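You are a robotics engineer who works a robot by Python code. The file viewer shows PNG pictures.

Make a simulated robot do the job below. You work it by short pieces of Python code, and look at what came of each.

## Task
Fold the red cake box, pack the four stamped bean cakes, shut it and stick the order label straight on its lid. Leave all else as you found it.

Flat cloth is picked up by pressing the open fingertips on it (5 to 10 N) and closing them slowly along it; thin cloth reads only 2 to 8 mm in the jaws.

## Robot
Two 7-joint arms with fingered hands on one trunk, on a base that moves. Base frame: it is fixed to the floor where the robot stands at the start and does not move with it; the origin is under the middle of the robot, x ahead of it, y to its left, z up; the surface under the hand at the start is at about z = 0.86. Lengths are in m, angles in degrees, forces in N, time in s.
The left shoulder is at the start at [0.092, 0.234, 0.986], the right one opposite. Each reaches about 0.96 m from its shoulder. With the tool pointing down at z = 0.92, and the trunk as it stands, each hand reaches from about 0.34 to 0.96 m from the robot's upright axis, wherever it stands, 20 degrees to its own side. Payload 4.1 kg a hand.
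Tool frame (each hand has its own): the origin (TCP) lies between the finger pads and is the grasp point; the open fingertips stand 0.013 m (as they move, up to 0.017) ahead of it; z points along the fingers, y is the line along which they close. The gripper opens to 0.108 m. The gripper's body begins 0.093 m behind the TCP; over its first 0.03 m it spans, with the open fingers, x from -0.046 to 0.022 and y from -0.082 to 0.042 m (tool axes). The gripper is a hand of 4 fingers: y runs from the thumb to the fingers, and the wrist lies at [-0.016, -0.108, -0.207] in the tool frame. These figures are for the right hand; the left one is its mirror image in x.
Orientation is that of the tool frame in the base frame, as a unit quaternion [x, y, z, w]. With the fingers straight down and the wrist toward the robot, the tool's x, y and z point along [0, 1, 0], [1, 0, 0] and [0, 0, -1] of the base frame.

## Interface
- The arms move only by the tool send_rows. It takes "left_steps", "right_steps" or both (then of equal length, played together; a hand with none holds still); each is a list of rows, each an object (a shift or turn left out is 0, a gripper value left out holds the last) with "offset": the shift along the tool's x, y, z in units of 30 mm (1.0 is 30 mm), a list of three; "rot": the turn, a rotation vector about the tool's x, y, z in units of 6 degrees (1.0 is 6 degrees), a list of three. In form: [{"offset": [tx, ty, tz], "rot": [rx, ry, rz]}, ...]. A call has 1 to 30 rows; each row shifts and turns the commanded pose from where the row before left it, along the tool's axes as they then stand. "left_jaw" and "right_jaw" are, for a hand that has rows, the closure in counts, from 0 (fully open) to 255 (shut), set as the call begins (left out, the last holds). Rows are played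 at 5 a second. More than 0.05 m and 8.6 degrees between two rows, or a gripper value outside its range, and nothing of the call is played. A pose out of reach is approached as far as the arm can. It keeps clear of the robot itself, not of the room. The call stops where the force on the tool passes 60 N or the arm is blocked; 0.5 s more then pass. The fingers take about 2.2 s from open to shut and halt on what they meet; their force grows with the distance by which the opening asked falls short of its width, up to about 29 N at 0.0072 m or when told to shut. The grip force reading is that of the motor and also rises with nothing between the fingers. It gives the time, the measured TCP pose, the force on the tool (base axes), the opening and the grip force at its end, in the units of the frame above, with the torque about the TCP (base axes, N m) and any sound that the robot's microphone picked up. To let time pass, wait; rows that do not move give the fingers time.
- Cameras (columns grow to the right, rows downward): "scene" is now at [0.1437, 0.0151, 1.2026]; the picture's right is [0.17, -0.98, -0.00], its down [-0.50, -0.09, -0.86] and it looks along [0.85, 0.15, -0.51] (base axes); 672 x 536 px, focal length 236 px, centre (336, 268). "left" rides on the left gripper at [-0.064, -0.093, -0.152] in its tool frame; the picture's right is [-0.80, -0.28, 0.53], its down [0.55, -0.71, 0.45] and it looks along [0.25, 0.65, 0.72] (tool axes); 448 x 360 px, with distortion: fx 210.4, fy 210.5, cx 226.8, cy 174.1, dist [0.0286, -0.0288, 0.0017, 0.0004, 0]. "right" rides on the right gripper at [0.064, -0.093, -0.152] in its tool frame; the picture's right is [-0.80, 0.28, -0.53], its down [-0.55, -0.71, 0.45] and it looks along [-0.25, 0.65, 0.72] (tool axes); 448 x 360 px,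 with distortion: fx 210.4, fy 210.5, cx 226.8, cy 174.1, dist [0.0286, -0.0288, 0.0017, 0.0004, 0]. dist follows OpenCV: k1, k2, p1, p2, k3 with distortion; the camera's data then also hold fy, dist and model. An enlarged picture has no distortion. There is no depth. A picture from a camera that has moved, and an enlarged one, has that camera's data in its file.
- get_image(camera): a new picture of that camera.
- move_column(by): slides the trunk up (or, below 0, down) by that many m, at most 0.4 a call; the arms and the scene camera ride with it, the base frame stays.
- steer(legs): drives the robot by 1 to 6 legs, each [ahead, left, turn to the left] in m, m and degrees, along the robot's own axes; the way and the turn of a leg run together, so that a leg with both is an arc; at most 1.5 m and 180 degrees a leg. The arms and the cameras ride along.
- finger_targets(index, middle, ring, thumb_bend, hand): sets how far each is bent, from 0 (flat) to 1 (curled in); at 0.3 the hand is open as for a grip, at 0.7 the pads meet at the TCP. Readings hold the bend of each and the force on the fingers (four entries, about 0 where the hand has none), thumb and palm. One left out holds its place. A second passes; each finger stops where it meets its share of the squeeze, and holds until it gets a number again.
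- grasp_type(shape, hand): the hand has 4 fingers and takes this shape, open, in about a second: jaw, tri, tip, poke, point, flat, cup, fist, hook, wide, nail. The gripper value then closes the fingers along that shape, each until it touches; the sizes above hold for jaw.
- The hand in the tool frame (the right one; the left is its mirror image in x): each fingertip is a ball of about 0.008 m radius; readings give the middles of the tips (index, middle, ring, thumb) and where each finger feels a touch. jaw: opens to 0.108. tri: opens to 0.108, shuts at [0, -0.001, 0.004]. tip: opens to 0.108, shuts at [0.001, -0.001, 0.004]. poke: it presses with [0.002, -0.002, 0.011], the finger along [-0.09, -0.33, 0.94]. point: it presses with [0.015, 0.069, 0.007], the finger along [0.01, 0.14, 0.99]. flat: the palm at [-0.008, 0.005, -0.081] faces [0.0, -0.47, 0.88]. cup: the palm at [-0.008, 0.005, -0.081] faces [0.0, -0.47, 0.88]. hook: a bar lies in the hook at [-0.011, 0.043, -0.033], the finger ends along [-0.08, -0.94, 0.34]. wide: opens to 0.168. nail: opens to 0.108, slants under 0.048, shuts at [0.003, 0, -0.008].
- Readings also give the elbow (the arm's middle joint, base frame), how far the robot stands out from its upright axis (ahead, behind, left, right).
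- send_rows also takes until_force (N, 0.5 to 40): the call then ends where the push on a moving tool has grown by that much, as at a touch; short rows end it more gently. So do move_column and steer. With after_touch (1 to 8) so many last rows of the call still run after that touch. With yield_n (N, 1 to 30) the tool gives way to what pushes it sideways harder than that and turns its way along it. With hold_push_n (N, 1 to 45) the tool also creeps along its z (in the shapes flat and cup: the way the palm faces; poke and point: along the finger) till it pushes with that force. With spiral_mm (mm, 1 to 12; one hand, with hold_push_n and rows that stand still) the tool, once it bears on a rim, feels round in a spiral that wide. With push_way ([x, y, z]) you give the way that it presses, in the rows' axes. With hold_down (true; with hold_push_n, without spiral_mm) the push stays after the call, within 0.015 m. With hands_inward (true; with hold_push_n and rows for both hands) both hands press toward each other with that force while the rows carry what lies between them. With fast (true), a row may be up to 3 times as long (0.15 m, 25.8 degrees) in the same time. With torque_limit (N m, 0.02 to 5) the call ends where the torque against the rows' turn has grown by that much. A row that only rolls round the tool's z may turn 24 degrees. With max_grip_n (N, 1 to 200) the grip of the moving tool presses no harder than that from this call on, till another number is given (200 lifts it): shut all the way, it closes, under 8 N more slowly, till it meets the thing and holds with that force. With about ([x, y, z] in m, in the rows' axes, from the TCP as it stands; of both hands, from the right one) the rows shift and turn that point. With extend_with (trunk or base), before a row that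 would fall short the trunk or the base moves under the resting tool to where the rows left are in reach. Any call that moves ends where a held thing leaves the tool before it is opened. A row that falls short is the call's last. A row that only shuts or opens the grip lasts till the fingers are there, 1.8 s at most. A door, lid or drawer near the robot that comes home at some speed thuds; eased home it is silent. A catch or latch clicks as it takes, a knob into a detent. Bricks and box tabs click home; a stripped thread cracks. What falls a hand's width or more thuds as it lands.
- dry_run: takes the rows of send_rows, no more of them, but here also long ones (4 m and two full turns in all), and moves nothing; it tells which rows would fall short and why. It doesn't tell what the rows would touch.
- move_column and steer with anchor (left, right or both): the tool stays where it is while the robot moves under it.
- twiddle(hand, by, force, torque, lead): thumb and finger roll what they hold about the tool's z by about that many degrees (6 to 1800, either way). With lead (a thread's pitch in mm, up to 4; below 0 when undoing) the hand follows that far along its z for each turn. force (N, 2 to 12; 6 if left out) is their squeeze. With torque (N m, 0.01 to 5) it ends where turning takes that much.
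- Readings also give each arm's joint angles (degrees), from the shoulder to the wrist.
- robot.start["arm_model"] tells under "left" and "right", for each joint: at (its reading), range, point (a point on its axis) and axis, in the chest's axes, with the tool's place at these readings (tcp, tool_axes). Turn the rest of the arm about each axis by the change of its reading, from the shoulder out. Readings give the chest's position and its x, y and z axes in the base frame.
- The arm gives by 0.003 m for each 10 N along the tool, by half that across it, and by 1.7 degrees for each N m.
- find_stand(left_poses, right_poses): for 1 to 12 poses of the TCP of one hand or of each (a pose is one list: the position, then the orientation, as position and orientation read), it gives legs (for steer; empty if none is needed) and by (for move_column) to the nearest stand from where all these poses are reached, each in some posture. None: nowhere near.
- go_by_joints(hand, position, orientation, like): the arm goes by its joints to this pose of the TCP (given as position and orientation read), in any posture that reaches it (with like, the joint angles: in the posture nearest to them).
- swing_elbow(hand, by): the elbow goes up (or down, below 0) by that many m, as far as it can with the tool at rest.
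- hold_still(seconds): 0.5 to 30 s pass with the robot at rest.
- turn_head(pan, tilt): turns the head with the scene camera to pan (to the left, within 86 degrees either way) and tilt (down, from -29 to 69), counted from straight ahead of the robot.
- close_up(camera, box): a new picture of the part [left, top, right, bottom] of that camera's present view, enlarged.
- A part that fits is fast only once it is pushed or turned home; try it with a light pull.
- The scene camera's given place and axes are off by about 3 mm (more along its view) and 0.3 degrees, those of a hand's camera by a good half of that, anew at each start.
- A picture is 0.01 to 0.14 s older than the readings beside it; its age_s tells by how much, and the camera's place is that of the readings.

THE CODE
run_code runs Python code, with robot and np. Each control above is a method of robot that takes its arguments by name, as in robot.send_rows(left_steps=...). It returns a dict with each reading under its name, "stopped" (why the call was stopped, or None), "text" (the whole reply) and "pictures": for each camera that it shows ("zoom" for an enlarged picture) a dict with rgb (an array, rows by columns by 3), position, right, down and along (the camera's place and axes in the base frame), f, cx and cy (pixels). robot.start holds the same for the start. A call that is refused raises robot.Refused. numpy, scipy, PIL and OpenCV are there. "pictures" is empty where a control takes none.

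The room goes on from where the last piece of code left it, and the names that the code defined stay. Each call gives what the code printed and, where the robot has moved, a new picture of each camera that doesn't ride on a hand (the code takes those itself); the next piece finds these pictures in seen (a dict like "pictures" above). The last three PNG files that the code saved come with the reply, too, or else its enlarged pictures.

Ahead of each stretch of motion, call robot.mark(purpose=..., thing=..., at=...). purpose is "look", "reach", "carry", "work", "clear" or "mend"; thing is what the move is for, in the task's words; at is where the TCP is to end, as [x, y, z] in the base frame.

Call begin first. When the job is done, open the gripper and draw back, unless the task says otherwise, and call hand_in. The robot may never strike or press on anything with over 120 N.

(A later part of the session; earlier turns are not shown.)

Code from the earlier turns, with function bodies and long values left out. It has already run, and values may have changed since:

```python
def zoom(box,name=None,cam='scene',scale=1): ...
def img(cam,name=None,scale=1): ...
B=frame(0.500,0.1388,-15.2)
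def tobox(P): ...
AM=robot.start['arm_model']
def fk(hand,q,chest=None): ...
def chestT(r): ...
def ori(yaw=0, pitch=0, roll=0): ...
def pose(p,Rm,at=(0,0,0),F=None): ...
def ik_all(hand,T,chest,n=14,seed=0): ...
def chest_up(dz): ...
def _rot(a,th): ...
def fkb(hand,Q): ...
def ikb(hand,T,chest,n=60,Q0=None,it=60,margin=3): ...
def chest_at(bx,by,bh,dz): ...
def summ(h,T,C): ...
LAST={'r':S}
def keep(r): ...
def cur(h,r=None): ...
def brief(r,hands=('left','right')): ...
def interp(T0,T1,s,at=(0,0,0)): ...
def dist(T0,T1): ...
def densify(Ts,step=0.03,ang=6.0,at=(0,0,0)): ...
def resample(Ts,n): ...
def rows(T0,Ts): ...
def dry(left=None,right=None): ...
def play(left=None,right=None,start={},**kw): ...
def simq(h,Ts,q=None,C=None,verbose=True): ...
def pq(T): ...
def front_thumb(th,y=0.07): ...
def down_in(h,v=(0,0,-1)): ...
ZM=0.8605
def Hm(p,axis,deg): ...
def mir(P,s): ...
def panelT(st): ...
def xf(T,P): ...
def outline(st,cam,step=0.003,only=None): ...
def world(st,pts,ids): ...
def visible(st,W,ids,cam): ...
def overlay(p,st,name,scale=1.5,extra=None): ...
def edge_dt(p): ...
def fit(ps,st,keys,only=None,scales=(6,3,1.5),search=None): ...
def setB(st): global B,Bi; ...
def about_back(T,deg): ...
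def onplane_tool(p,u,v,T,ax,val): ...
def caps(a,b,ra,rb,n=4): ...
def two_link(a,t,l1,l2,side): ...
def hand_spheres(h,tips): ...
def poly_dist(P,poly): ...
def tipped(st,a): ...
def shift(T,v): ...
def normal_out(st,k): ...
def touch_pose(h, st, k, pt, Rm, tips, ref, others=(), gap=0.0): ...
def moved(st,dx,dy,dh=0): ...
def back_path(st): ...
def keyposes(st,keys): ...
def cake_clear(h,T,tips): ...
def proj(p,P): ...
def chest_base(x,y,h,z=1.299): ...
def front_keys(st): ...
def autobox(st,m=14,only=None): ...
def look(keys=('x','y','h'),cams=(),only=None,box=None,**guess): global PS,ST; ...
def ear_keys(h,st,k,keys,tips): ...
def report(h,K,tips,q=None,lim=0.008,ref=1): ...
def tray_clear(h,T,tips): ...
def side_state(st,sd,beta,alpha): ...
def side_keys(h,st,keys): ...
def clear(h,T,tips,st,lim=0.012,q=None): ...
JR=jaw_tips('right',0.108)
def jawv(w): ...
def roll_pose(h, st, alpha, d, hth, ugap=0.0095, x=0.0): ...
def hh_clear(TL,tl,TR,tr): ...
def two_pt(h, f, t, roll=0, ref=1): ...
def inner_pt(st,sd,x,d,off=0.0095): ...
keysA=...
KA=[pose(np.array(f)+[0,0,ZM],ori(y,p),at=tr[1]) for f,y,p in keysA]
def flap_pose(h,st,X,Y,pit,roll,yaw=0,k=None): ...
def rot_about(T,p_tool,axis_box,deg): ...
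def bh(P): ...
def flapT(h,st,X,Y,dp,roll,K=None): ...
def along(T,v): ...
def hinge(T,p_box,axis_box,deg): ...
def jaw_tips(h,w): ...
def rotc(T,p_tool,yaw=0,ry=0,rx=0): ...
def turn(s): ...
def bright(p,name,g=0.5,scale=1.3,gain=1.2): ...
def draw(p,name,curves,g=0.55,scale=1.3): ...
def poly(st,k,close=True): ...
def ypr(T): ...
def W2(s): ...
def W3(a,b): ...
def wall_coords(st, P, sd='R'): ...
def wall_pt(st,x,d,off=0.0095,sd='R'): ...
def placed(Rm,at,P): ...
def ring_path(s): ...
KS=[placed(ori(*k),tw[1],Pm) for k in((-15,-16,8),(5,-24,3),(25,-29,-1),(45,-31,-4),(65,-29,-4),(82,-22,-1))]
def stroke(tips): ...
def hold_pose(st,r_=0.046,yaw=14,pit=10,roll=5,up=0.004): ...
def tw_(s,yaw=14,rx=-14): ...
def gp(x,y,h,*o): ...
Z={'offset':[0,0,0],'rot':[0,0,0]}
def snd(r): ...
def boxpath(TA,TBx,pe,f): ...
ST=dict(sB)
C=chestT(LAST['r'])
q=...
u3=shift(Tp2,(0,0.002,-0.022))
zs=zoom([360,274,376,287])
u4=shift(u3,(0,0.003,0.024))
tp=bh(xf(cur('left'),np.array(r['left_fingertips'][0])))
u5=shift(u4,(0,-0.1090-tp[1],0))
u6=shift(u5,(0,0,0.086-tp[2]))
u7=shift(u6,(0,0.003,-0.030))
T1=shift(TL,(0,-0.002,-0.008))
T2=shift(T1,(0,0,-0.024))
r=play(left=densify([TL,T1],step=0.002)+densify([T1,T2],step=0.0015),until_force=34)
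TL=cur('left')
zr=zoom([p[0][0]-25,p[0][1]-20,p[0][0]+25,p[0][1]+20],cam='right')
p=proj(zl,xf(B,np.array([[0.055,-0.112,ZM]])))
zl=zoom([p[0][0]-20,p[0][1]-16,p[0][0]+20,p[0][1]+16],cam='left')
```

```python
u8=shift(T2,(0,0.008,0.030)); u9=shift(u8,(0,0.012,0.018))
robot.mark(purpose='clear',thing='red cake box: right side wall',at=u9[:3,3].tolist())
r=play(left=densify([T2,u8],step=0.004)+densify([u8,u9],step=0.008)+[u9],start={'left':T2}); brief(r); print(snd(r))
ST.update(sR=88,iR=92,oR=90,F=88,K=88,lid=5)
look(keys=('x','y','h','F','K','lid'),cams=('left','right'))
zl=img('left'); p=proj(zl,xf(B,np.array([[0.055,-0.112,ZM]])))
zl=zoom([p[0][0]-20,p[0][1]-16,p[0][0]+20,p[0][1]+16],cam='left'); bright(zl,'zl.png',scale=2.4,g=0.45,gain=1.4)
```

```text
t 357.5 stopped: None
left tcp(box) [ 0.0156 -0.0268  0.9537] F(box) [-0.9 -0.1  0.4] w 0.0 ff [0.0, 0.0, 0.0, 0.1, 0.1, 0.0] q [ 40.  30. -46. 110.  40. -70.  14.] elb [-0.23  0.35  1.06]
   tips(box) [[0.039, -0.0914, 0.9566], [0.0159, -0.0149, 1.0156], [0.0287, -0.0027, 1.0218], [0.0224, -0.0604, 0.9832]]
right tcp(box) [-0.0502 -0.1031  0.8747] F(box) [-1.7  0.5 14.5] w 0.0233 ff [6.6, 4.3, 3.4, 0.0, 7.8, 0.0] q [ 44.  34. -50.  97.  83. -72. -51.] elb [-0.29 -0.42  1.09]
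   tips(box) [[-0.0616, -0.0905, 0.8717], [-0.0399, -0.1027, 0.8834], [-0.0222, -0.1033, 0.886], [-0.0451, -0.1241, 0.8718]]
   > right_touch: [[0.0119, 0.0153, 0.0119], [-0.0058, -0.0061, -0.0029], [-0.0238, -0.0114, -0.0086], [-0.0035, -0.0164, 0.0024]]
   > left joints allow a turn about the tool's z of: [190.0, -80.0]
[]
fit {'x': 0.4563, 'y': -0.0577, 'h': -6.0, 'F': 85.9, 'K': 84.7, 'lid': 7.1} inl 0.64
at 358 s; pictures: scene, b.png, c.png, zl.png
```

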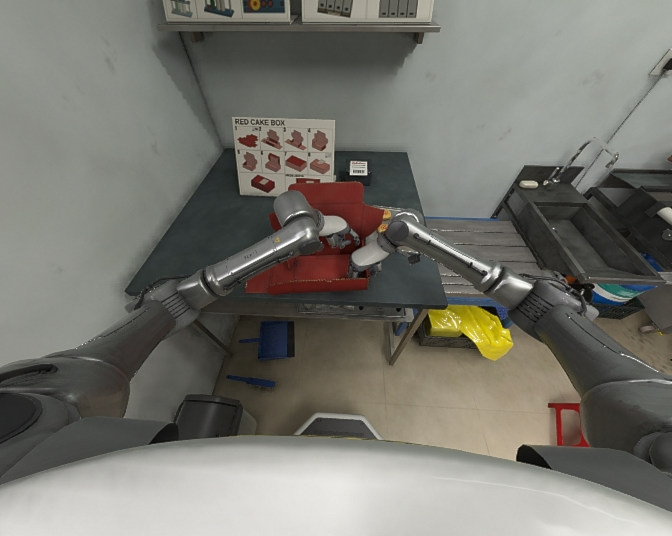

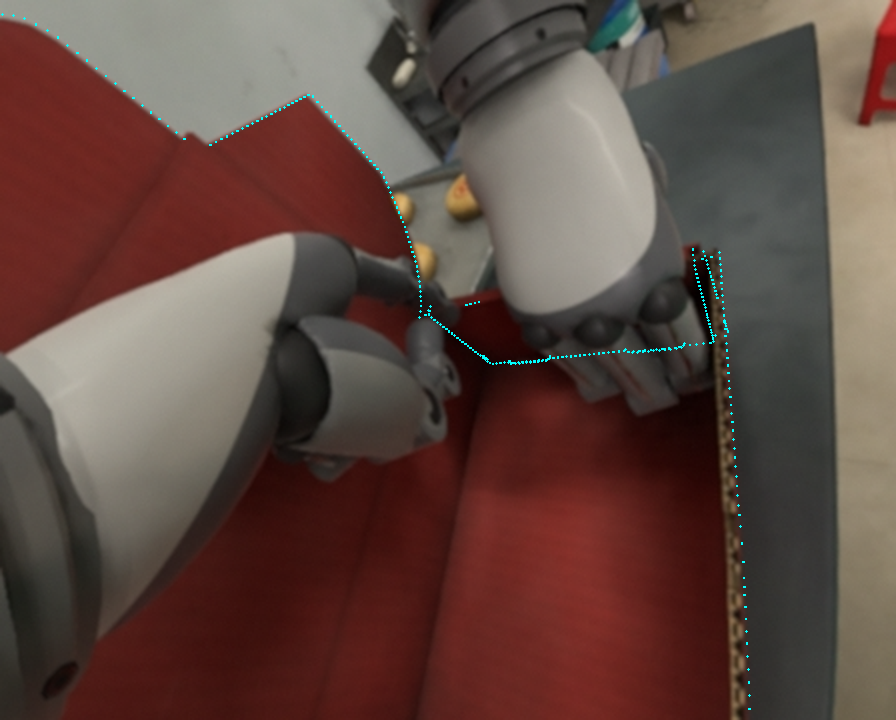

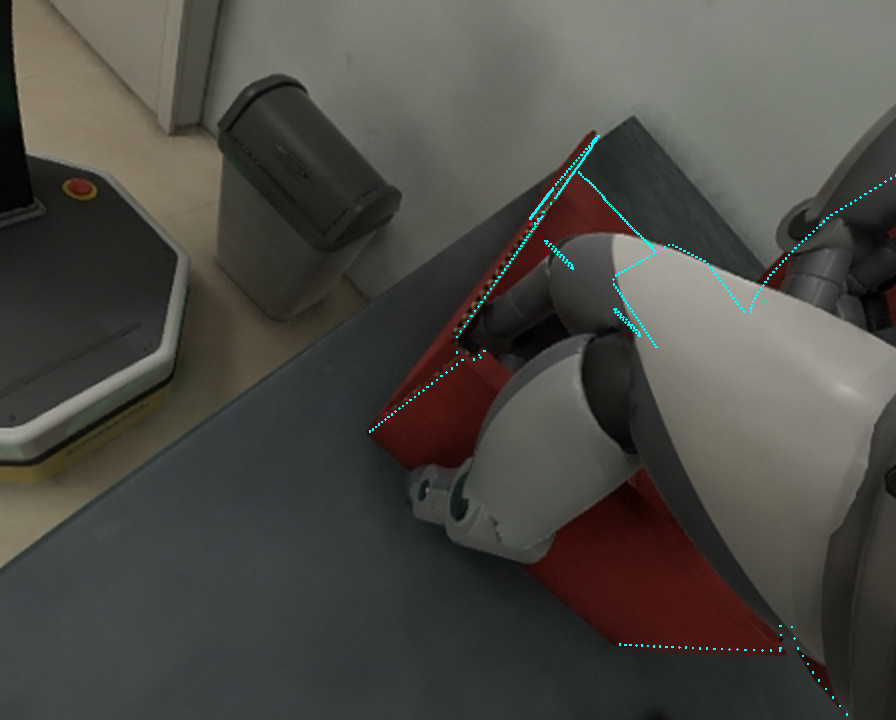

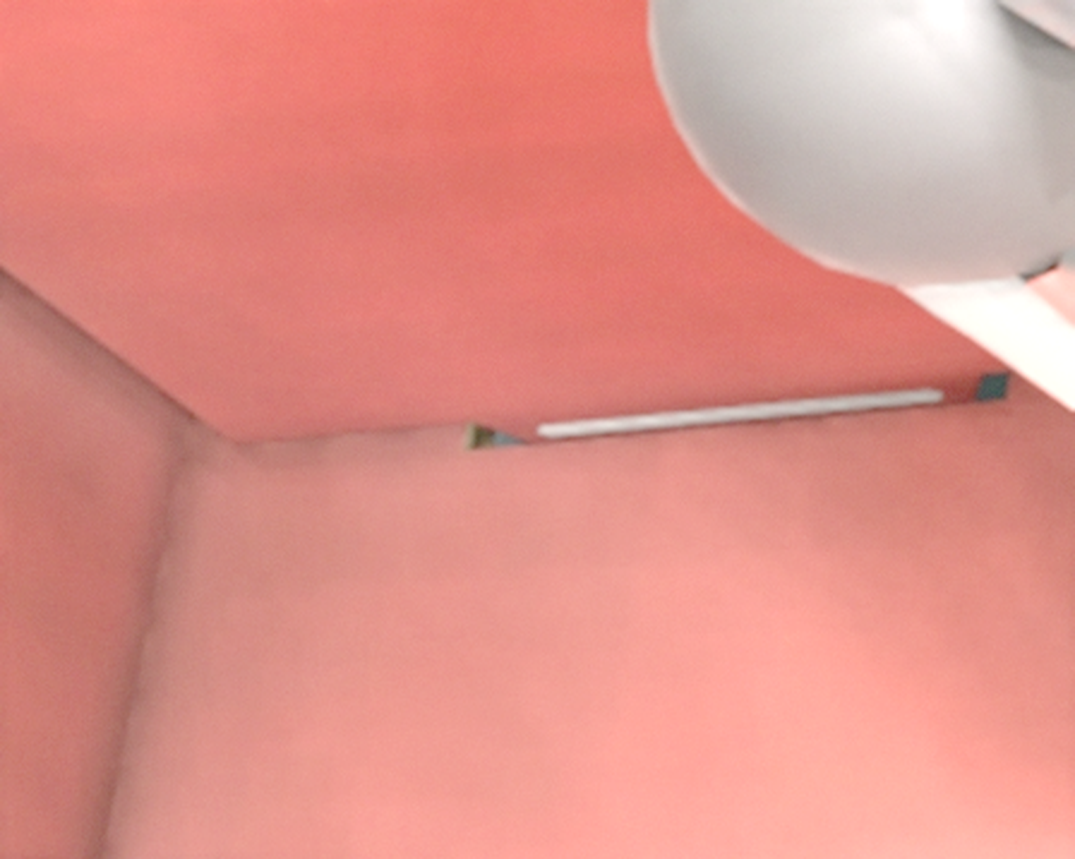

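```python
Bsave=dict(ST)
for a,T,info,s in KS:
    setB(s); tp=jaw_tips('right',a[2]); print(a,ypr(T),info,bh(xf(T,tp)).round(3).tolist(), wall_coords(s,xf(T,tp[:3])).round(3).tolist())
setB(ST)
PTL=np.array([[-0.0151,0.0642,0.0034],[0.0094,-0.0068,-0.062],[0.027,-0.0117,-0.0677],[-0.0096,0.0324,-0.0263]])
ST.update(F=87,K=86.5,lid=5.5,eKL=78)
def crank(a,rr,hh,o,st=None):
    s={**(st or ST),'eFL':a}; Tn=panelT(s)['eFL']
    P=xf(Tn,[-(0.077+hh),0.1155+rr,-0.0095])
    return placed(ori(*o),PTL[0],P),s
C=chestT(LAST['r']); q=LAST['r']['left_joint angles']
for a,o in ((-14,(-75,-8,0)),(0,(-75,-8,0)),(30,(-75,-8,0)),(60,(-75,-8,0)),(90,(-70,-8,0)),(120,(-65,-8,0)),(148,(-60,-8,0))):
    T,s=crank(a,0.052,0.053,o); s['eFL']=max(a,0)
    Q,el=ikb('left',T,C,Q0=[q]); q=Q[0] if len(Q) else q
    print(a,bh(xf(T,PTL[0])),Q.round().tolist(),np.round(el,2).tolist(),clear('left',T,PTL,s,0.012,q=q))
```

```text
Traceback (most recent call last):
  File "code168", line 3, in <module>
    setB(s); tp=jaw_tips('right',a[2]); print(a,ypr(T),info,bh(xf(T,tp)).round(3).tolist(), wall_coords(s,xf(T,tp[:3])).round(3).tolist())
    ~~~~^^^
  File "code21", line 4, in setB
    B=frame(st['x'],st['y'],st['h']); Bi=np.linalg.inv(B)
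            ~~^^^^^
IndexError: only integers, slices (`:`), ellipsis (`...`), numpy.newaxis (`None`) and integer or boolean arrays are valid indices
at 358 s; pictures: none, as the robot has not moved
```

```python
setB(ST)
for nm in ('KS','KA','keysA','KE','KC'):
    v=globals()[nm]; print(nm,type(v),len(v), [type(x).__name__ for x in v[0]] if isinstance(v[0],(tuple,list)) else type(v[0]))
print(keysA)
for a,T,info,s in KA:
    setB(s); tp=jaw_tips('right',a[2]); print(a,ypr(T),info,bh(xf(T,tp)).round(3).tolist(), wall_coords(s,xf(T,tp[:3])).round(3).tolist())
setB(ST)
PTL=np.array([[-0.0151,0.0642,0.0034],[0.0094,-0.0068,-0.062],[0.027,-0.0117,-0.0677],[-0.0096,0.0324,-0.0263]])
ST.update(F=87,K=86.5,lid=5.5,eKL=78)
def crank(a,rr,hh,o,st=None):
    s={**(st or ST),'eFL':a}; Tn=panelT(s)['eFL']
    P=xf(Tn,[-(0.077+hh),0.1155+rr,-0.0095])
    return placed(ori(*o),PTL[0],P),s
C=chestT(LAST['r']); q=LAST['r']['left_joint angles']
for a,o in ((-14,(-75,-8,0)),(0,(-75,-8,0)),(30,(-75,-8,0)),(60,(-75,-8,0)),(90,(-70,-8,0)),(120,(-65,-8,0)),(148,(-60,-8,0))):
    T,s=crank(a,0.052,0.053,o); s['eFL']=max(a,0)
    Q,el=ikb('left',T,C,Q0=[q]); q=Q[0] if len(Q) else q
    print(a,bh(xf(T,PTL[0])),Q.round().tolist(),np.round(el,2).tolist(),clear('left',T,PTL,s,0.012,q=q))
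```

```text
KS <class 'list'> 6 <class 'numpy.ndarray'>
KA <class 'list'> 4 <class 'numpy.ndarray'>
keysA <class 'list'> 4 ['tuple', 'int', 'int']
KE <class 'list'> 2 <class 'numpy.ndarray'>
KC <class 'list'> 4 <class 'numpy.ndarray'>
[((-0.02, -0.079, 0.12), 68, 22), ((-0.041, -0.076, 0.115), 45, 22), ((-0.042, -0.069, 0.104), 44, 25), ((-0.0385, -0.064, 0.094), 44, 27)]
Traceback (most recent call last):
  File "code169", line 6, in <module>
    setB(s); tp=jaw_tips('right',a[2]); print(a,ypr(T),info,bh(xf(T,tp)).round(3).tolist(), wall_coords(s,xf(T,tp[:3])).round(3).tolist())
    ~~~~^^^
  File "code21", line 4, in setB
    B=frame(st['x'],st['y'],st['h']); Bi=np.linalg.inv(B)
            ~~^^^^^
IndexError: only integers, slices (`:`), ellipsis (`...`), numpy.newaxis (`None`) and integer or boolean arrays are valid indices
at 358 s; pictures: none, as the robot has not moved
```

```python
setB(ST)
PTL=np.array([[-0.0151,0.0642,0.0034],[0.0094,-0.0068,-0.062],[0.027,-0.0117,-0.0677],[-0.0096,0.0324,-0.0263]])
ST.update(F=87,K=86.5,lid=5.5,eKL=78)
def crank(a,rr,hh,o,st=None):
    s={**(st or ST),'eFL':a}; Tn=panelT(s)['eFL']
    P=xf(Tn,[-(0.077+hh),0.1155+rr,-0.0095])
    return placed(ori(*o),PTL[0],P),s
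C=chestT(LAST['r']); q=LAST['r']['left_joint angles']
for a,o in ((-14,(-75,-8,0)),(0,(-75,-8,0)),(30,(-75,-8,0)),(60,(-75,-8,0)),(90,(-70,-8,0)),(120,(-65,-8,0)),(148,(-60,-8,0))):
    T,s=crank(a,0.052,0.053,o); s['eFL']=max(a,0)
    Q,el=ikb('left',T,C,Q0=[q]); q=Q[0] if len(Q) else q
    print(a,bh(xf(T,PTL[0])),Q.round().tolist(),np.round(el,2).tolist(),clear('left',T,PTL,s,0.012,q=q))
print(np.array(AM['left']['range']))
```

```text
-14 [-0.1015  0.1637  0.0518] [[22.0, 65.0, -37.0, 127.0, 71.0, -65.0, -15.0]] [[0.17, 0.53, 1.15]] [(11, 'eFL', 'index')]
0 [-0.0893  0.1675  0.0524] [[23.0, 64.0, -36.0, 125.0, 73.0, -65.0, -17.0]] [[0.17, 0.53, 1.15]] [(-1, 'eFL', 'index'), (0, 'eFL', 'index tip')]
30 [-0.062   0.1653  0.0539] [[26.0, 62.0, -37.0, 121.0, 74.0, -66.0, -19.0]] [[0.19, 0.51, 1.15]] [(0, 'eFL', 'index'), (0, 'eFL', 'index tip')]
60 [-0.0395  0.1497  0.055 ] [[30.0, 59.0, -38.0, 117.0, 74.0, -68.0, -19.0]] [[0.21, 0.49, 1.14]] [(0, 'eFL', 'index tip'), (1, 'eFL', 'index')]
90 [-0.0278  0.125   0.0556] [[31.0, 56.0, -40.0, 117.0, 69.0, -68.0, -11.0]] [[0.22, 0.48, 1.13]] [(0, 'eFL', 'index tip'), (1, 'eFL', 'index')]
120 [-0.0301  0.0977  0.0555] [[31.0, 53.0, -41.0, 120.0, 62.0, -70.0, -1.0]] [[0.22, 0.46, 1.11]] [(0, 'eFL', 'index tip'), (1, 'eFL', 'index')]
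148 [-0.0442  0.0764  0.0548] [[30.0, 51.0, -43.0, 124.0, 54.0, -72.0, 9.0]] [[0.22, 0.46, 1.1]] [(0, 'eFL', 'index'), (0, 'eFL', 'index tip')]
[[ -66.  170.]
 [ -23.  147.]
 [-147.  147.]
 [   2.  144.]
 [-164.  164.]
 [-115.  115.]
 [-172.  172.]]
at 358 s; pictures: none, as the robot has not moved
```

```python
TL=cur('left'); TR=cur('right'); trr=np.array(LAST['r']['right_fingertips'])
def lidpt(lid,s_,y,off=0.0095,st=None):
    s={**(st or ST),'lid':lid}; return xf(panelT(s)['lid'],[0.15+s_,y,off]),s
L=[]
for lid,y,o in ((12,-0.02,(-48,14,0)),(4,0.0,(-46,16,0)),(-8,0.012,(-45,18,0)),(-22,0.025,(-45,20,0))):
    P,s=lidpt(lid,0.085,y); s['lid']=min(lid,5.5); L.append((placed(ori(*o),PTL[0],P),s))
back1=pose((0.03,0.085,ZM+0.15),ori(-50,8,0),at=PTL[0])
back2=pose((-0.085,0.155,ZM+0.11),ori(-60,-6,0),at=PTL[0])
Tc0,_=crank(-16,0.052,0.053,(-62,-8,0))
q=LAST['r']['left_joint angles']
for T,s in L+[(back1,ST),(back2,ST),(Tc0,ST)]:
    Q,el=ikb('left',T,C,Q0=[q]); q=Q[0] if len(Q) else q
    print(bh(xf(T,PTL[0])),Q.round().tolist(),np.round(el,2).tolist(),clear('left',T,PTL,s,0.015,q=q),hh_clear(T,PTL,TR,trr))
```

```text
[ 0.0595 -0.02    0.1555] [[32.0, 37.0, -37.0, 118.0, 38.0, -64.0, 19.0]] [[0.23, 0.38, 1.05]] [(4, 'tuck', 'ring'), (5, 'lid', 'ring'), (7, 'tuck', 'palm'), (10, 'lid', 'index tip'), (12, 'lid', 'index'), (12, 'lid', 'palm'), (13, 'lid', 'middle')] (0.086, 'index tip', 'palm')
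[ 0.0712 -0.      0.1578] [[30.0, 38.0, -35.0, 118.0, 37.0, -61.0, 19.0]] [[0.22, 0.39, 1.05]] [(0, 'lid', 'index tip'), (0, 'lid', 'ring'), (1, 'tuck', 'ring'), (3, 'lid', 'index'), (5, 'tuck', 'palm'), (7, 'lid', 'middle'), (9, 'lid', 'palm')] (0.107, 'index tip', 'palm')
[0.0891 0.012  0.1581] [[30.0, 38.0, -34.0, 115.0, 37.0, -58.0, 17.0]] [[0.22, 0.39, 1.05]] [(0, 'lid', 'index tip'), (5, 'lid', 'index'), (8, 'lid', 'ring'), (14, 'lid', 'middle')] (0.128, 'index tip', 'palm')
[0.1095 0.025  0.1537] [[29.0, 39.0, -33.0, 112.0, 40.0, -53.0, 14.0]] [[0.22, 0.39, 1.05]] [(0, 'lid', 'index tip'), (6, 'lid', 'index'), (13, 'lid', 'ring')] (0.149, 'index tip', 'palm')
[0.03  0.085 0.15 ] [[27.0, 52.0, -31.0, 124.0, 53.0, -63.0, 13.0]] [[0.21, 0.47, 1.1]] [] (0.15, 'index tip', 'ring')
[-0.085  0.155  0.11 ] [[20.0, 65.0, -31.0, 135.0, 65.0, -68.0, 6.0]] [[0.16, 0.54, 1.15]] [] (0.208, 'index tip', 'middle')
[-0.1032  0.1629  0.0517] [[16.0, 63.0, -35.0, 133.0, 59.0, -66.0, 2.0]] [[0.14, 0.53, 1.13]] [(14, 'eFL', 'index'), (14, 'eFL', 'index tip')] (0.214, 'index tip', 'middle')
at 358 s; pictures: none, as the robot has not moved
```

```python
robot.mark(purpose='work',thing='red cake box: tip the lid back clear of the left wall',at=L[-1][0][:3,3].tolist())
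r=play(left=densify([TL,L[0][0]],step=0.025)+densify([t for t,s in L],step=0.009)+[L[-1][0]]); brief(r); print(snd(r))
robot.mark(purpose='reach',thing='red cake box: front left ear',at=Tc0[:3,3].tolist())
r=play(left=densify([L[-1][0],L[1][0]],step=0.015)+densify([L[1][0],back1,back2],step=0.03)+[back2],start={'left':L[-1][0]}); brief(r)
look(keys=('x','y','h','F','K','lid','dL','eKL'),cams=('left','right'),lid=-6)
```

```text
t 360.8 stopped: None
left tcp(box) [0.0743 0.0788 0.9967] F(box) [-2.8 -2.1  0.9] w 0.0 ff [3.4, 0.0, 0.0, 0.0, 0.0, 0.0] q [ 29.  39. -32. 113.  40. -53.  13.] elb [-0.28  0.43  1.05]
   tips(box) [[0.1083, 0.0213, 1.0197], [0.0616, 0.1051, 1.0526], [0.0708, 0.1208, 1.0569], [0.0815, 0.0556, 1.0348]]
right tcp(box) [-0.0505 -0.1034  0.8747] F(box) [-0.6 -0.6 14.5] w 0.0234 ff [7.5, 3.7, 3.2, 0.0, 7.7, 0.0] q [ 44.  34. -50.  97.  84. -72. -52.] elb [-0.29 -0.42  1.09]
   tips(box) [[-0.062, -0.0907, 0.8717], [-0.0403, -0.103, 0.8834], [-0.0225, -0.1035, 0.886], [-0.0455, -0.1244, 0.8718]]
   > left_touch: [[-0.011, 0.0752, 0.0065], -, -, -]
   > right_touch: [[0.0121, 0.0149, 0.0127], [-0.006, -0.0071, -0.0031], [-0.0241, -0.0118, -0.0091], [-0.0018, -0.0162, 0.0013]]
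   > left joints allow a turn about the tool's z of: [210.0, -120.0]
[]
t 364.3 stopped: None
left tcp(box) [-0.1035  0.2183  0.981 ] F(box) [-0.1 -0.4  0. ] w 0.1038 ff [0.1, 0.1, 0.0, 0.0, 0.1, 0.0] q [ 20.  65. -30. 136.  65. -69.   6.] elb [-0.36  0.56  1.15]
   tips(box) [[-0.0826, 0.1531, 0.9736], [-0.0954, 0.223, 1.0434], [-0.0814, 0.2339, 1.0493], [-0.095, 0.1814, 1.0056]]
right tcp(box) [-0.0506 -0.1032  0.8745] F(box) [-1.7 -1.7 16.5] w 0.0234 ff [9.2, 2.7, 2.5, 0.0, 8.3, 0.0] q [ 44.  34. -50.  96.  84. -72. -52.] elb [-0.29 -0.42  1.09]
   tips(box) [[-0.062, -0.0905, 0.8715], [-0.0403, -0.1028, 0.8832], [-0.0225, -0.1033, 0.8857], [-0.0455, -0.1242, 0.8716]]
   > right_touch: [[0.0117, 0.014, 0.0123], [-0.0065, -0.0085, -0.0031], [-0.0252, -0.0111, -0.0097], [-0.0019, -0.0162, 0.0019]]
   > left joints allow a turn about the tool's z of: [210.0, -80.0]
fit {'x': 0.4571, 'y': -0.0584, 'h': -6.3, 'F': 86.9, 'K': 80.9, 'lid': 1.2, 'dL': 5.1, 'eKL': 76.1} inl 0.68
at 364 s; pictures: scene, a.png, b.png, c.png
```

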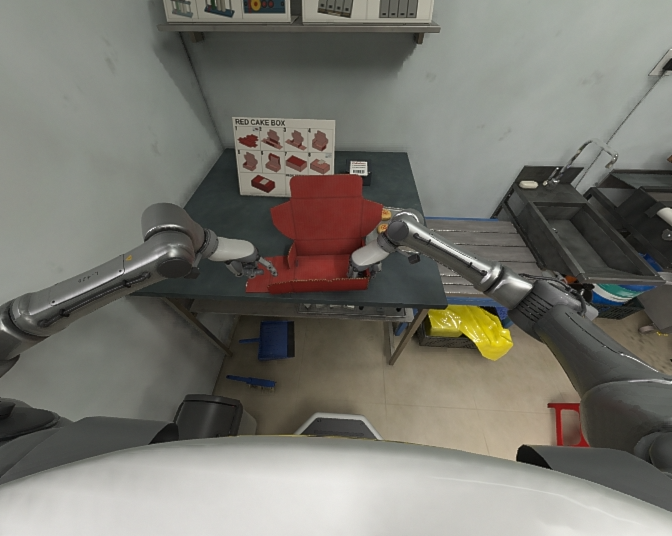

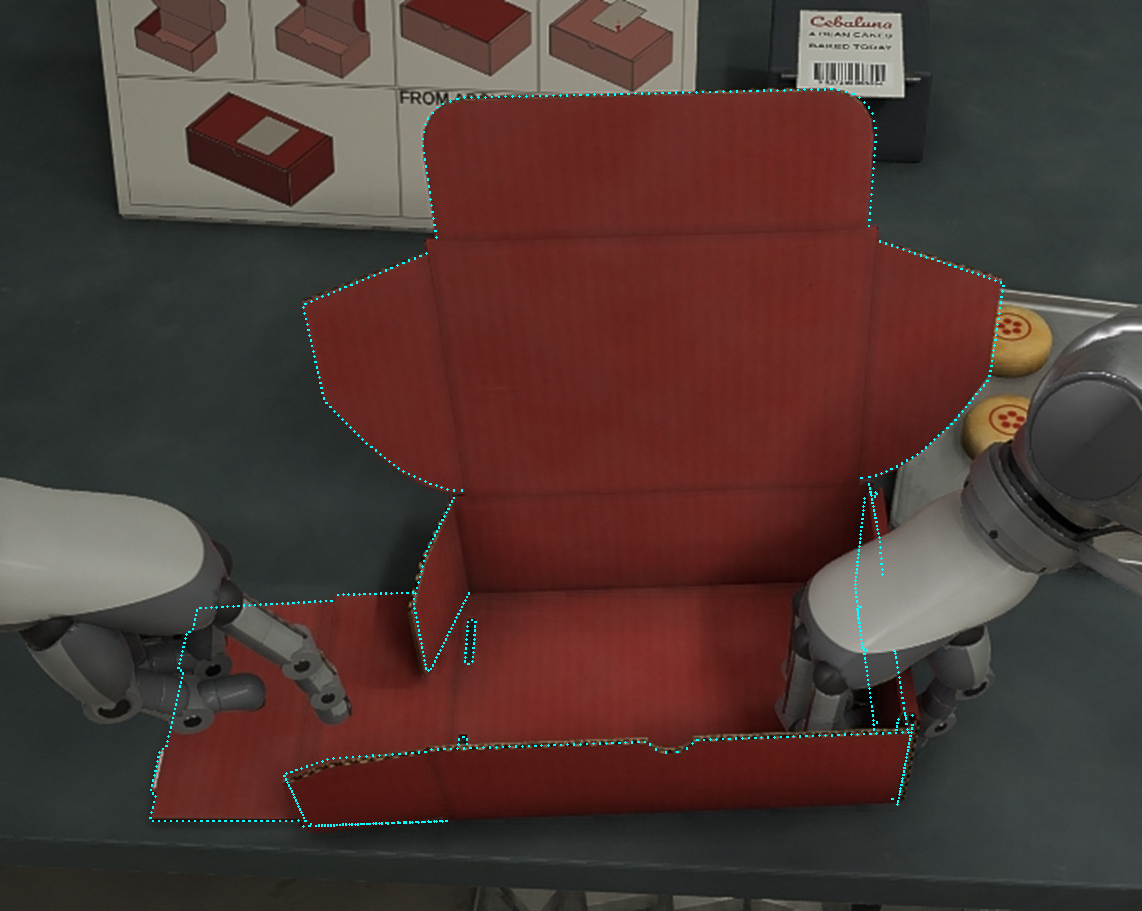

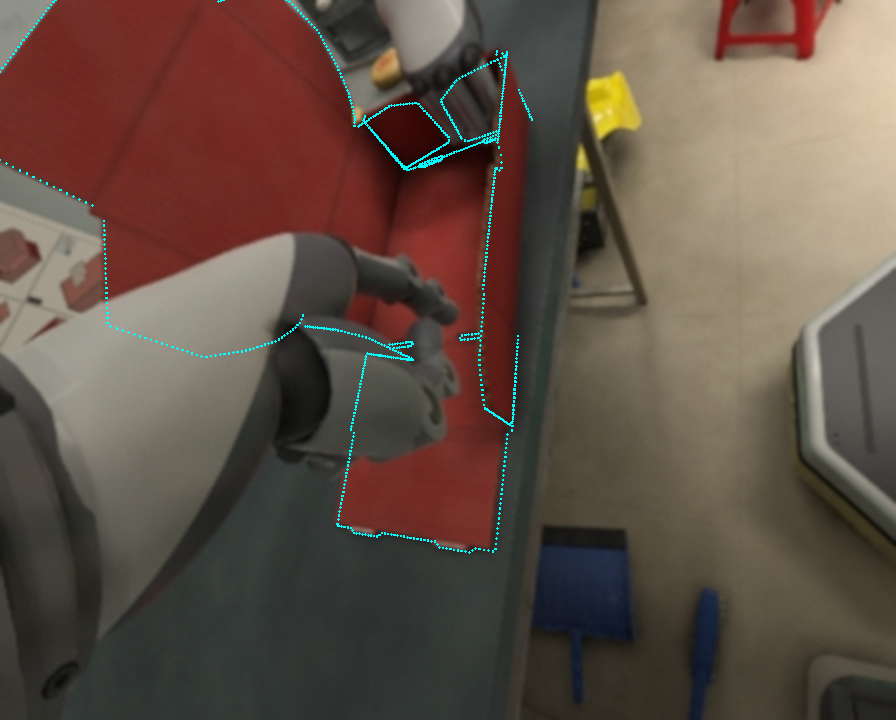

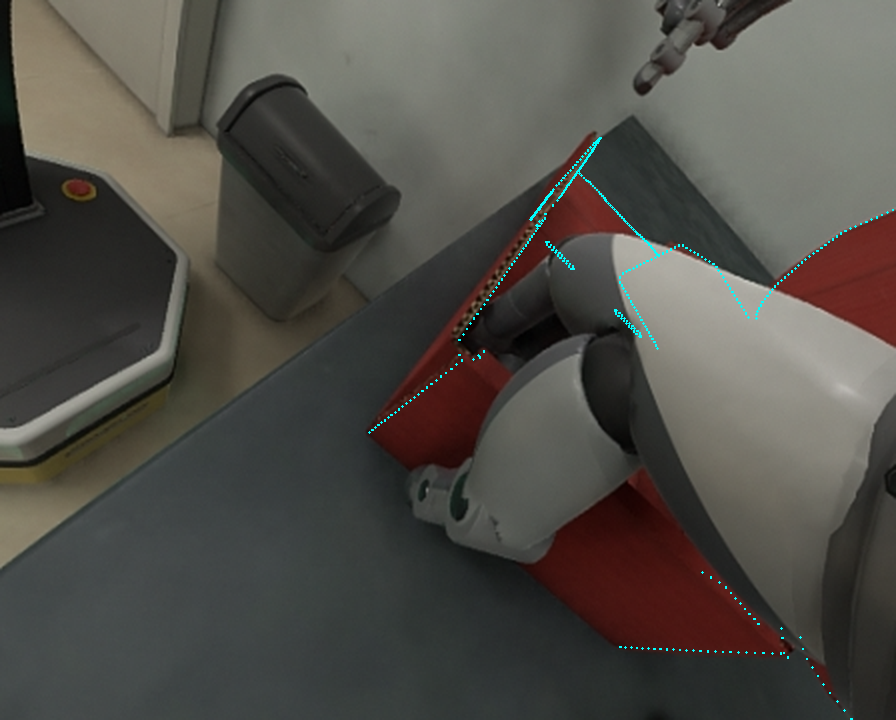

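```python
def zat(cam,Pb,w,name,g=0.5,gain=1.3,scale=2.2,st=None):
    p0=img(cam); p=proj(p0,xf(B,np.array([[Pb[0],Pb[1],ZM+Pb[2]]])))[0]
    z=zoom([p[0]-w/2,p[1]-w*0.4,p[0]+w/2,p[1]+w*0.4],cam=cam)
    if cam=='scene': scale*=0.67
    if st: draw(z,name,[(poly(s_,k),c) for s_,k,c in st],g=g,scale=scale)
    else: bright(z,name,scale=scale,g=g,gain=gain)
    return z
z1=zat('left',(0.04,-0.112,0.04),70,'z1.png',st=[({**ST,'K':81},'K','cyan'),({**ST,'K':87},'K','yellow')])
z2=zat('right',(0.07,-0.115,0.06),100,'z2.png',st=[({**ST,'K':81},'K','cyan'),({**ST,'K':87},'K','yellow'),(ST,'oR','lime')])
z3=zat('scene',(0.05,0.115,0.04),50,'z3.png',st=[({**ST,'K':81},'eKL','cyan'),({**ST,'K':87},'eKL','yellow')])
```

```text
at 364 s; pictures: z1.png, z2.png, z3.png
```

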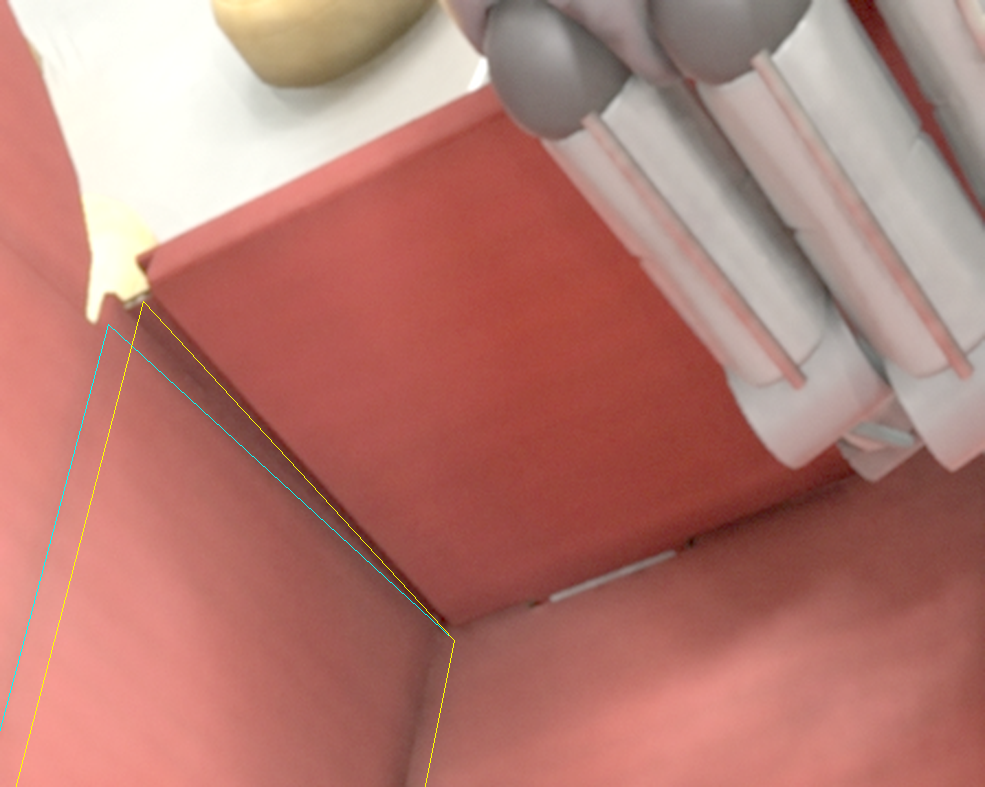

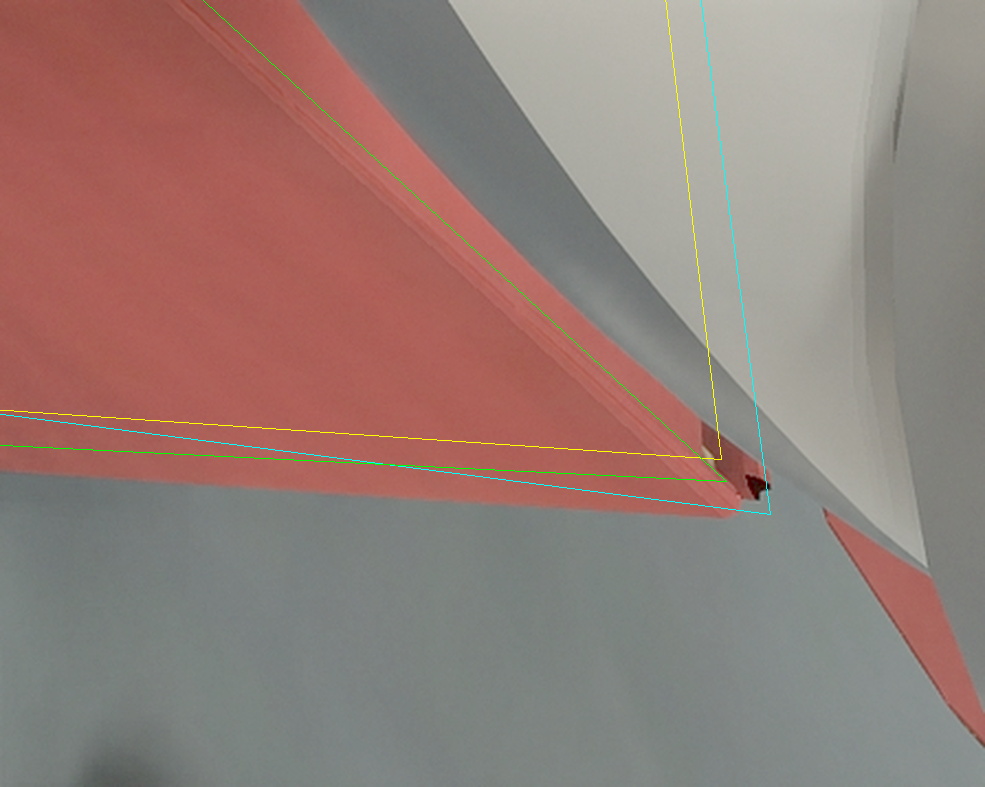

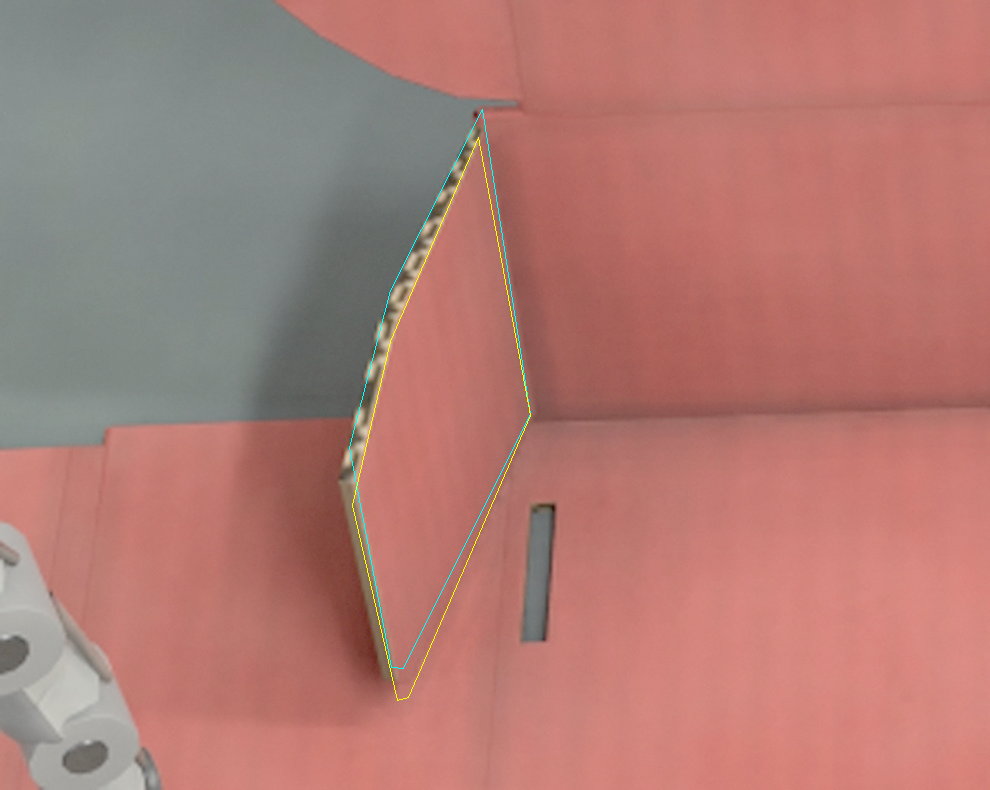

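```python
ST.update(K=84.5,lid=-2.5)
look(keys=('x','y','h','F','lid','dL','eKL'),cams=('left','right'))
TR=cur('right'); TL=cur('left'); c0=bh(TR[:3,3]); print(c0,ypr(TR))
JOR=np.array(JR)
a1=pose((c0[0]+0.012,c0[1]+0.002,ZM+0.030),ori(95,-2,0))
a2=pose((-0.008,-0.036,ZM+0.022),ori(90,-6,0),at=JOR[1])
a3=pose((-0.008,-0.036,ZM+0.0115),ori(90,-6,0),at=JOR[1])
for T in (a1,a2,a3): print(clear('right',T,JOR,ST,0.012))
Tc0,_=crank(-17,0.052,0.053,(-62,-8,0)); Tc0u=shift(Tc0,(0,0,0.04))
PR_=densify([TR,a1],step=0.004)+densify([a1,a2],step=0.005)+densify([a2,a3],step=0.004)
PL_=resample([TL,Tc0u,Tc0],len(PR_)) if True else None
print(len(PR_),len(PL_))
dry(left=PL_,right=PR_)
```

```text
fit {'x': 0.459, 'y': -0.0588, 'h': -6.0, 'F': 85.3, 'lid': -3.0, 'dL': 1.9, 'eKL': 76.0} inl 0.68
[-0.0533 -0.1024  0.014 ] [100.    0.7  -0.6]
[]
[]
[(2, 'floor', 'index tip'), (2, 'floor', 'middle tip'), (5, 'table', 'index tip'), (5, 'table', 'middle tip'), (6, 'floor', 'ring tip'), (9, 'table', 'ring tip'), (11, 'floor', 'index')]
14 14
every row is in reach
left fingertips at the last pose, as now bent (base frame): [[0.373, 0.11, 0.914], [0.371, 0.18, 0.986], [0.386, 0.189, 0.992], [0.365, 0.14, 0.947]]
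right fingertips at the last pose, as now bent (base frame): [[0.424, -0.14, 0.872], [0.441, -0.156, 0.885], [0.458, -0.162, 0.888], [0.43, -0.177, 0.877]]
at 364 s; pictures: scene, a.png, b.png, c.png
```

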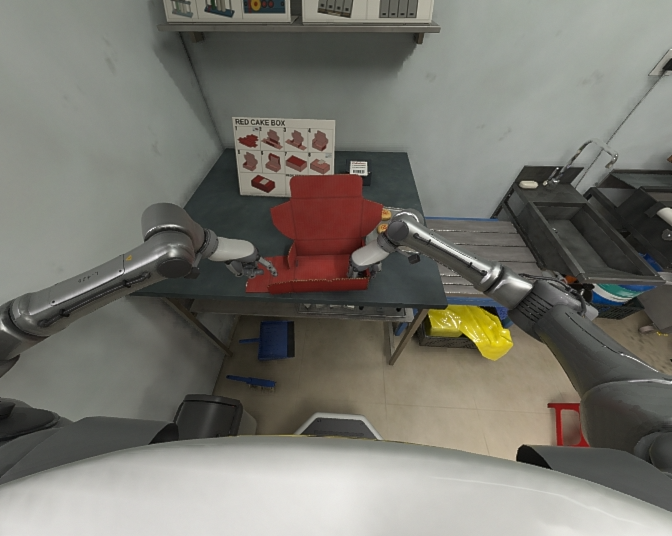

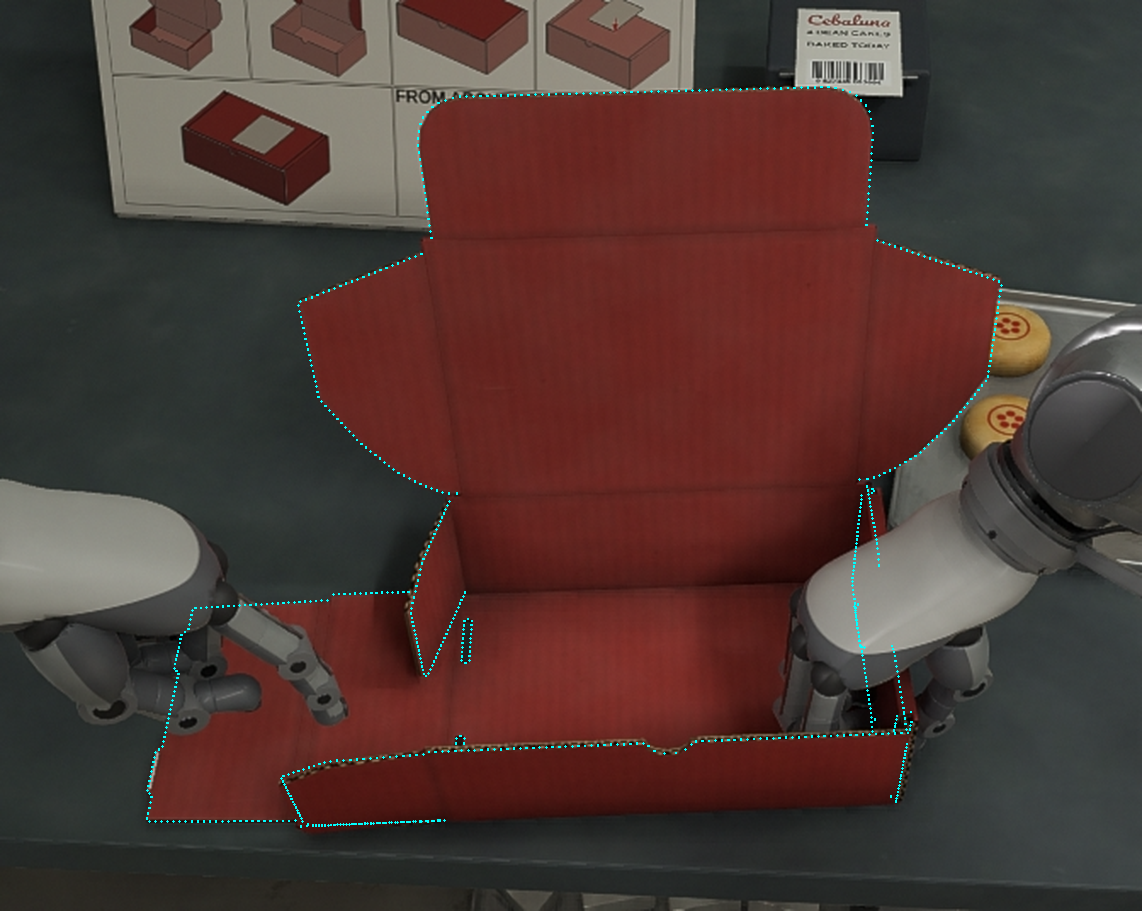

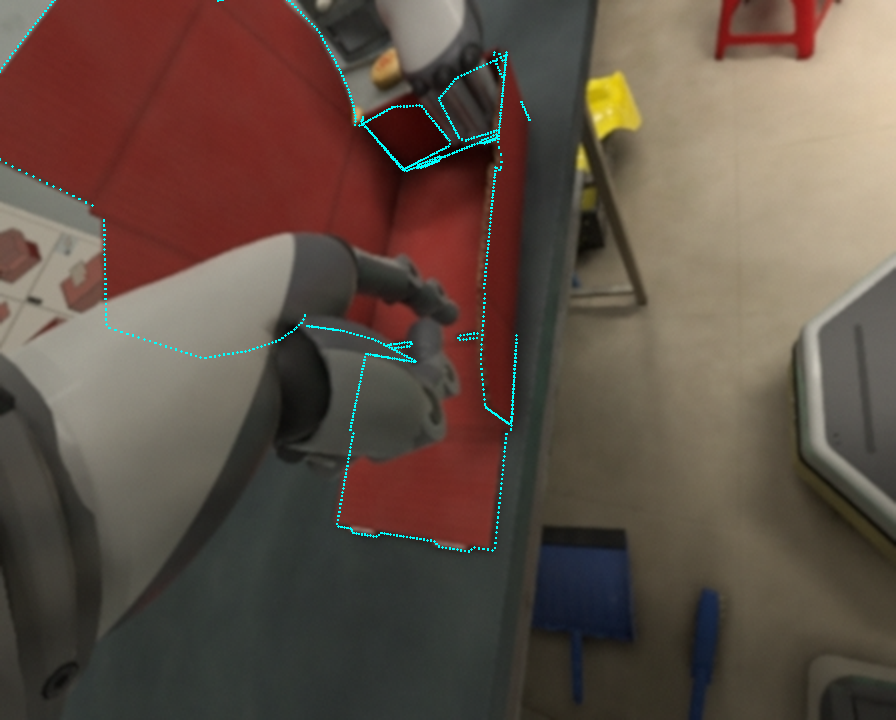

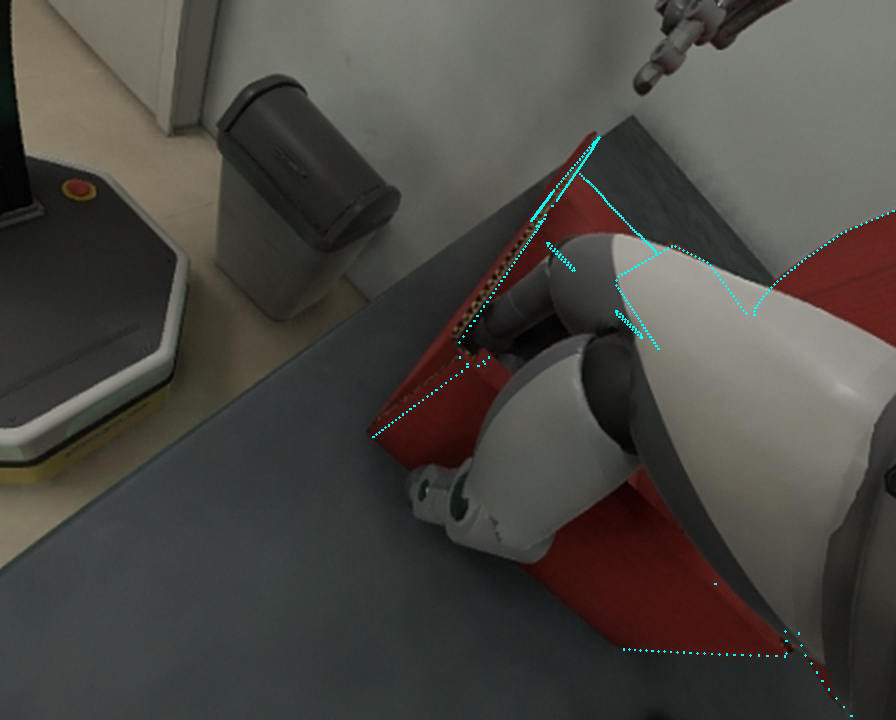

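```python
TRc=shift(TR,(0,0,-0.005))
PR_=[shift(TR,(0,0,-0.0025)),TR]+densify([TR,a1],step=0.005)+densify([a1,a2],step=0.006)+densify([a2,a3],step=0.004)
PL_=resample([TL,Tc0u,Tc0],len(PR_))
robot.mark(purpose='reach',thing='red cake box: floor (to hold it) and front left ear',at=Tc0[:3,3].tolist())
r=play(left=PL_,right=PR_,start={'right':TRc},right_jaw=0); brief(r); print(snd(r))
r=keep(robot.send_rows(right_steps=[Z]*6,hold_push_n=14,hold_down=True,max_grip_n=200)); brief(r); print(snd(r))
look(keys=('x','y','h','F','K','lid','eKL','iR','oR'),cams=('left','right'))
z1=zat('left',(0.0,-0.112,0.03),90,'z1.png')
```

```text
t 367.6 stopped: None
left tcp(box) [-0.1209  0.226   0.9228] F(box) [ 0.7 -0.2 -0.2] w 0.1038 ff [0.0, 0.0, 0.1, 0.0, 0.0, 0.0] q [ 15.  63. -33. 133.  60. -67.   1.] elb [-0.38  0.56  1.13]
   tips(box) [[-0.1027, 0.1603, 0.9137], [-0.1115, 0.2291, 0.9851], [-0.0969, 0.2393, 0.9909], [-0.1134, 0.1883, 0.9465]]
right tcp(box) [-0.0157 -0.0984  0.8822] F(box) [-0.1 -0.5  2. ] w 0.104 ff [0.0, 1.5, 0.0, 0.1, 0.1, 0.0] q [ 48.  31. -52.  94.  75. -72. -38.] elb [-0.27 -0.4   1.1 ]
   tips(box) [[-0.0244, -0.0374, 0.8723], [-0.0064, -0.0376, 0.8727], [0.0111, -0.0363, 0.8755], [-0.0093, -0.1592, 0.8866]]
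   > right_touch: [-, [-0.012, 0.0635, 0.0122], -, -]
   > left joints allow a turn about the tool's z of: [210.0, -80.0]
   > right joints allow a turn about the tool's z of: [150.0, -150.0]
[]
t 369.2 stopped: None
left tcp(box) [-0.1224  0.2252  0.9233] F(box) [0.3 0.2 0. ] w 0.1038 ff [0.0, 0.0, 0.0, 0.0, 0.0, 0.1] q [ 15.  63. -33. 133.  60. -67.   1.] elb [-0.38  0.56  1.13]
   tips(box) [[-0.1042, 0.1595, 0.9142], [-0.113, 0.2283, 0.9856], [-0.0985, 0.2386, 0.9914], [-0.1149, 0.1875, 0.947]]
right tcp(box) [-0.0176 -0.0977  0.8801] F(box) [-1.6 -2.6 15.3] w 0.1029 ff [0.0, 14.3, 0.0, 0.1, 0.0, 0.1] q [ 47.  31. -52.  93.  76. -71. -40.] elb [-0.28 -0.4   1.1 ]
   tips(box) [[-0.0262, -0.0365, 0.8715], [-0.008, -0.039, 0.8709], [0.0092, -0.0355, 0.8749], [-0.0112, -0.1586, 0.8831]]
   > left_mean force: [0.24, 0.04, 0.1]
   > right_mean force: [-1.63, -2.19, 11.06]
   > right_touch: [-, [-0.0089, 0.0624, 0.0124], -, -]
   > right joints allow a turn about the tool's z of: [160.0, -150.0]
[]
fit {'x': 0.4576, 'y': -0.0586, 'h': -6.0, 'F': 86.1, 'K': 82.7, 'lid': -1.0, 'eKL': 76.8, 'iR': 90.7, 'oR': 88.5} inl 0.66
at 369 s; pictures: scene, b.png, c.png, z1.png
```

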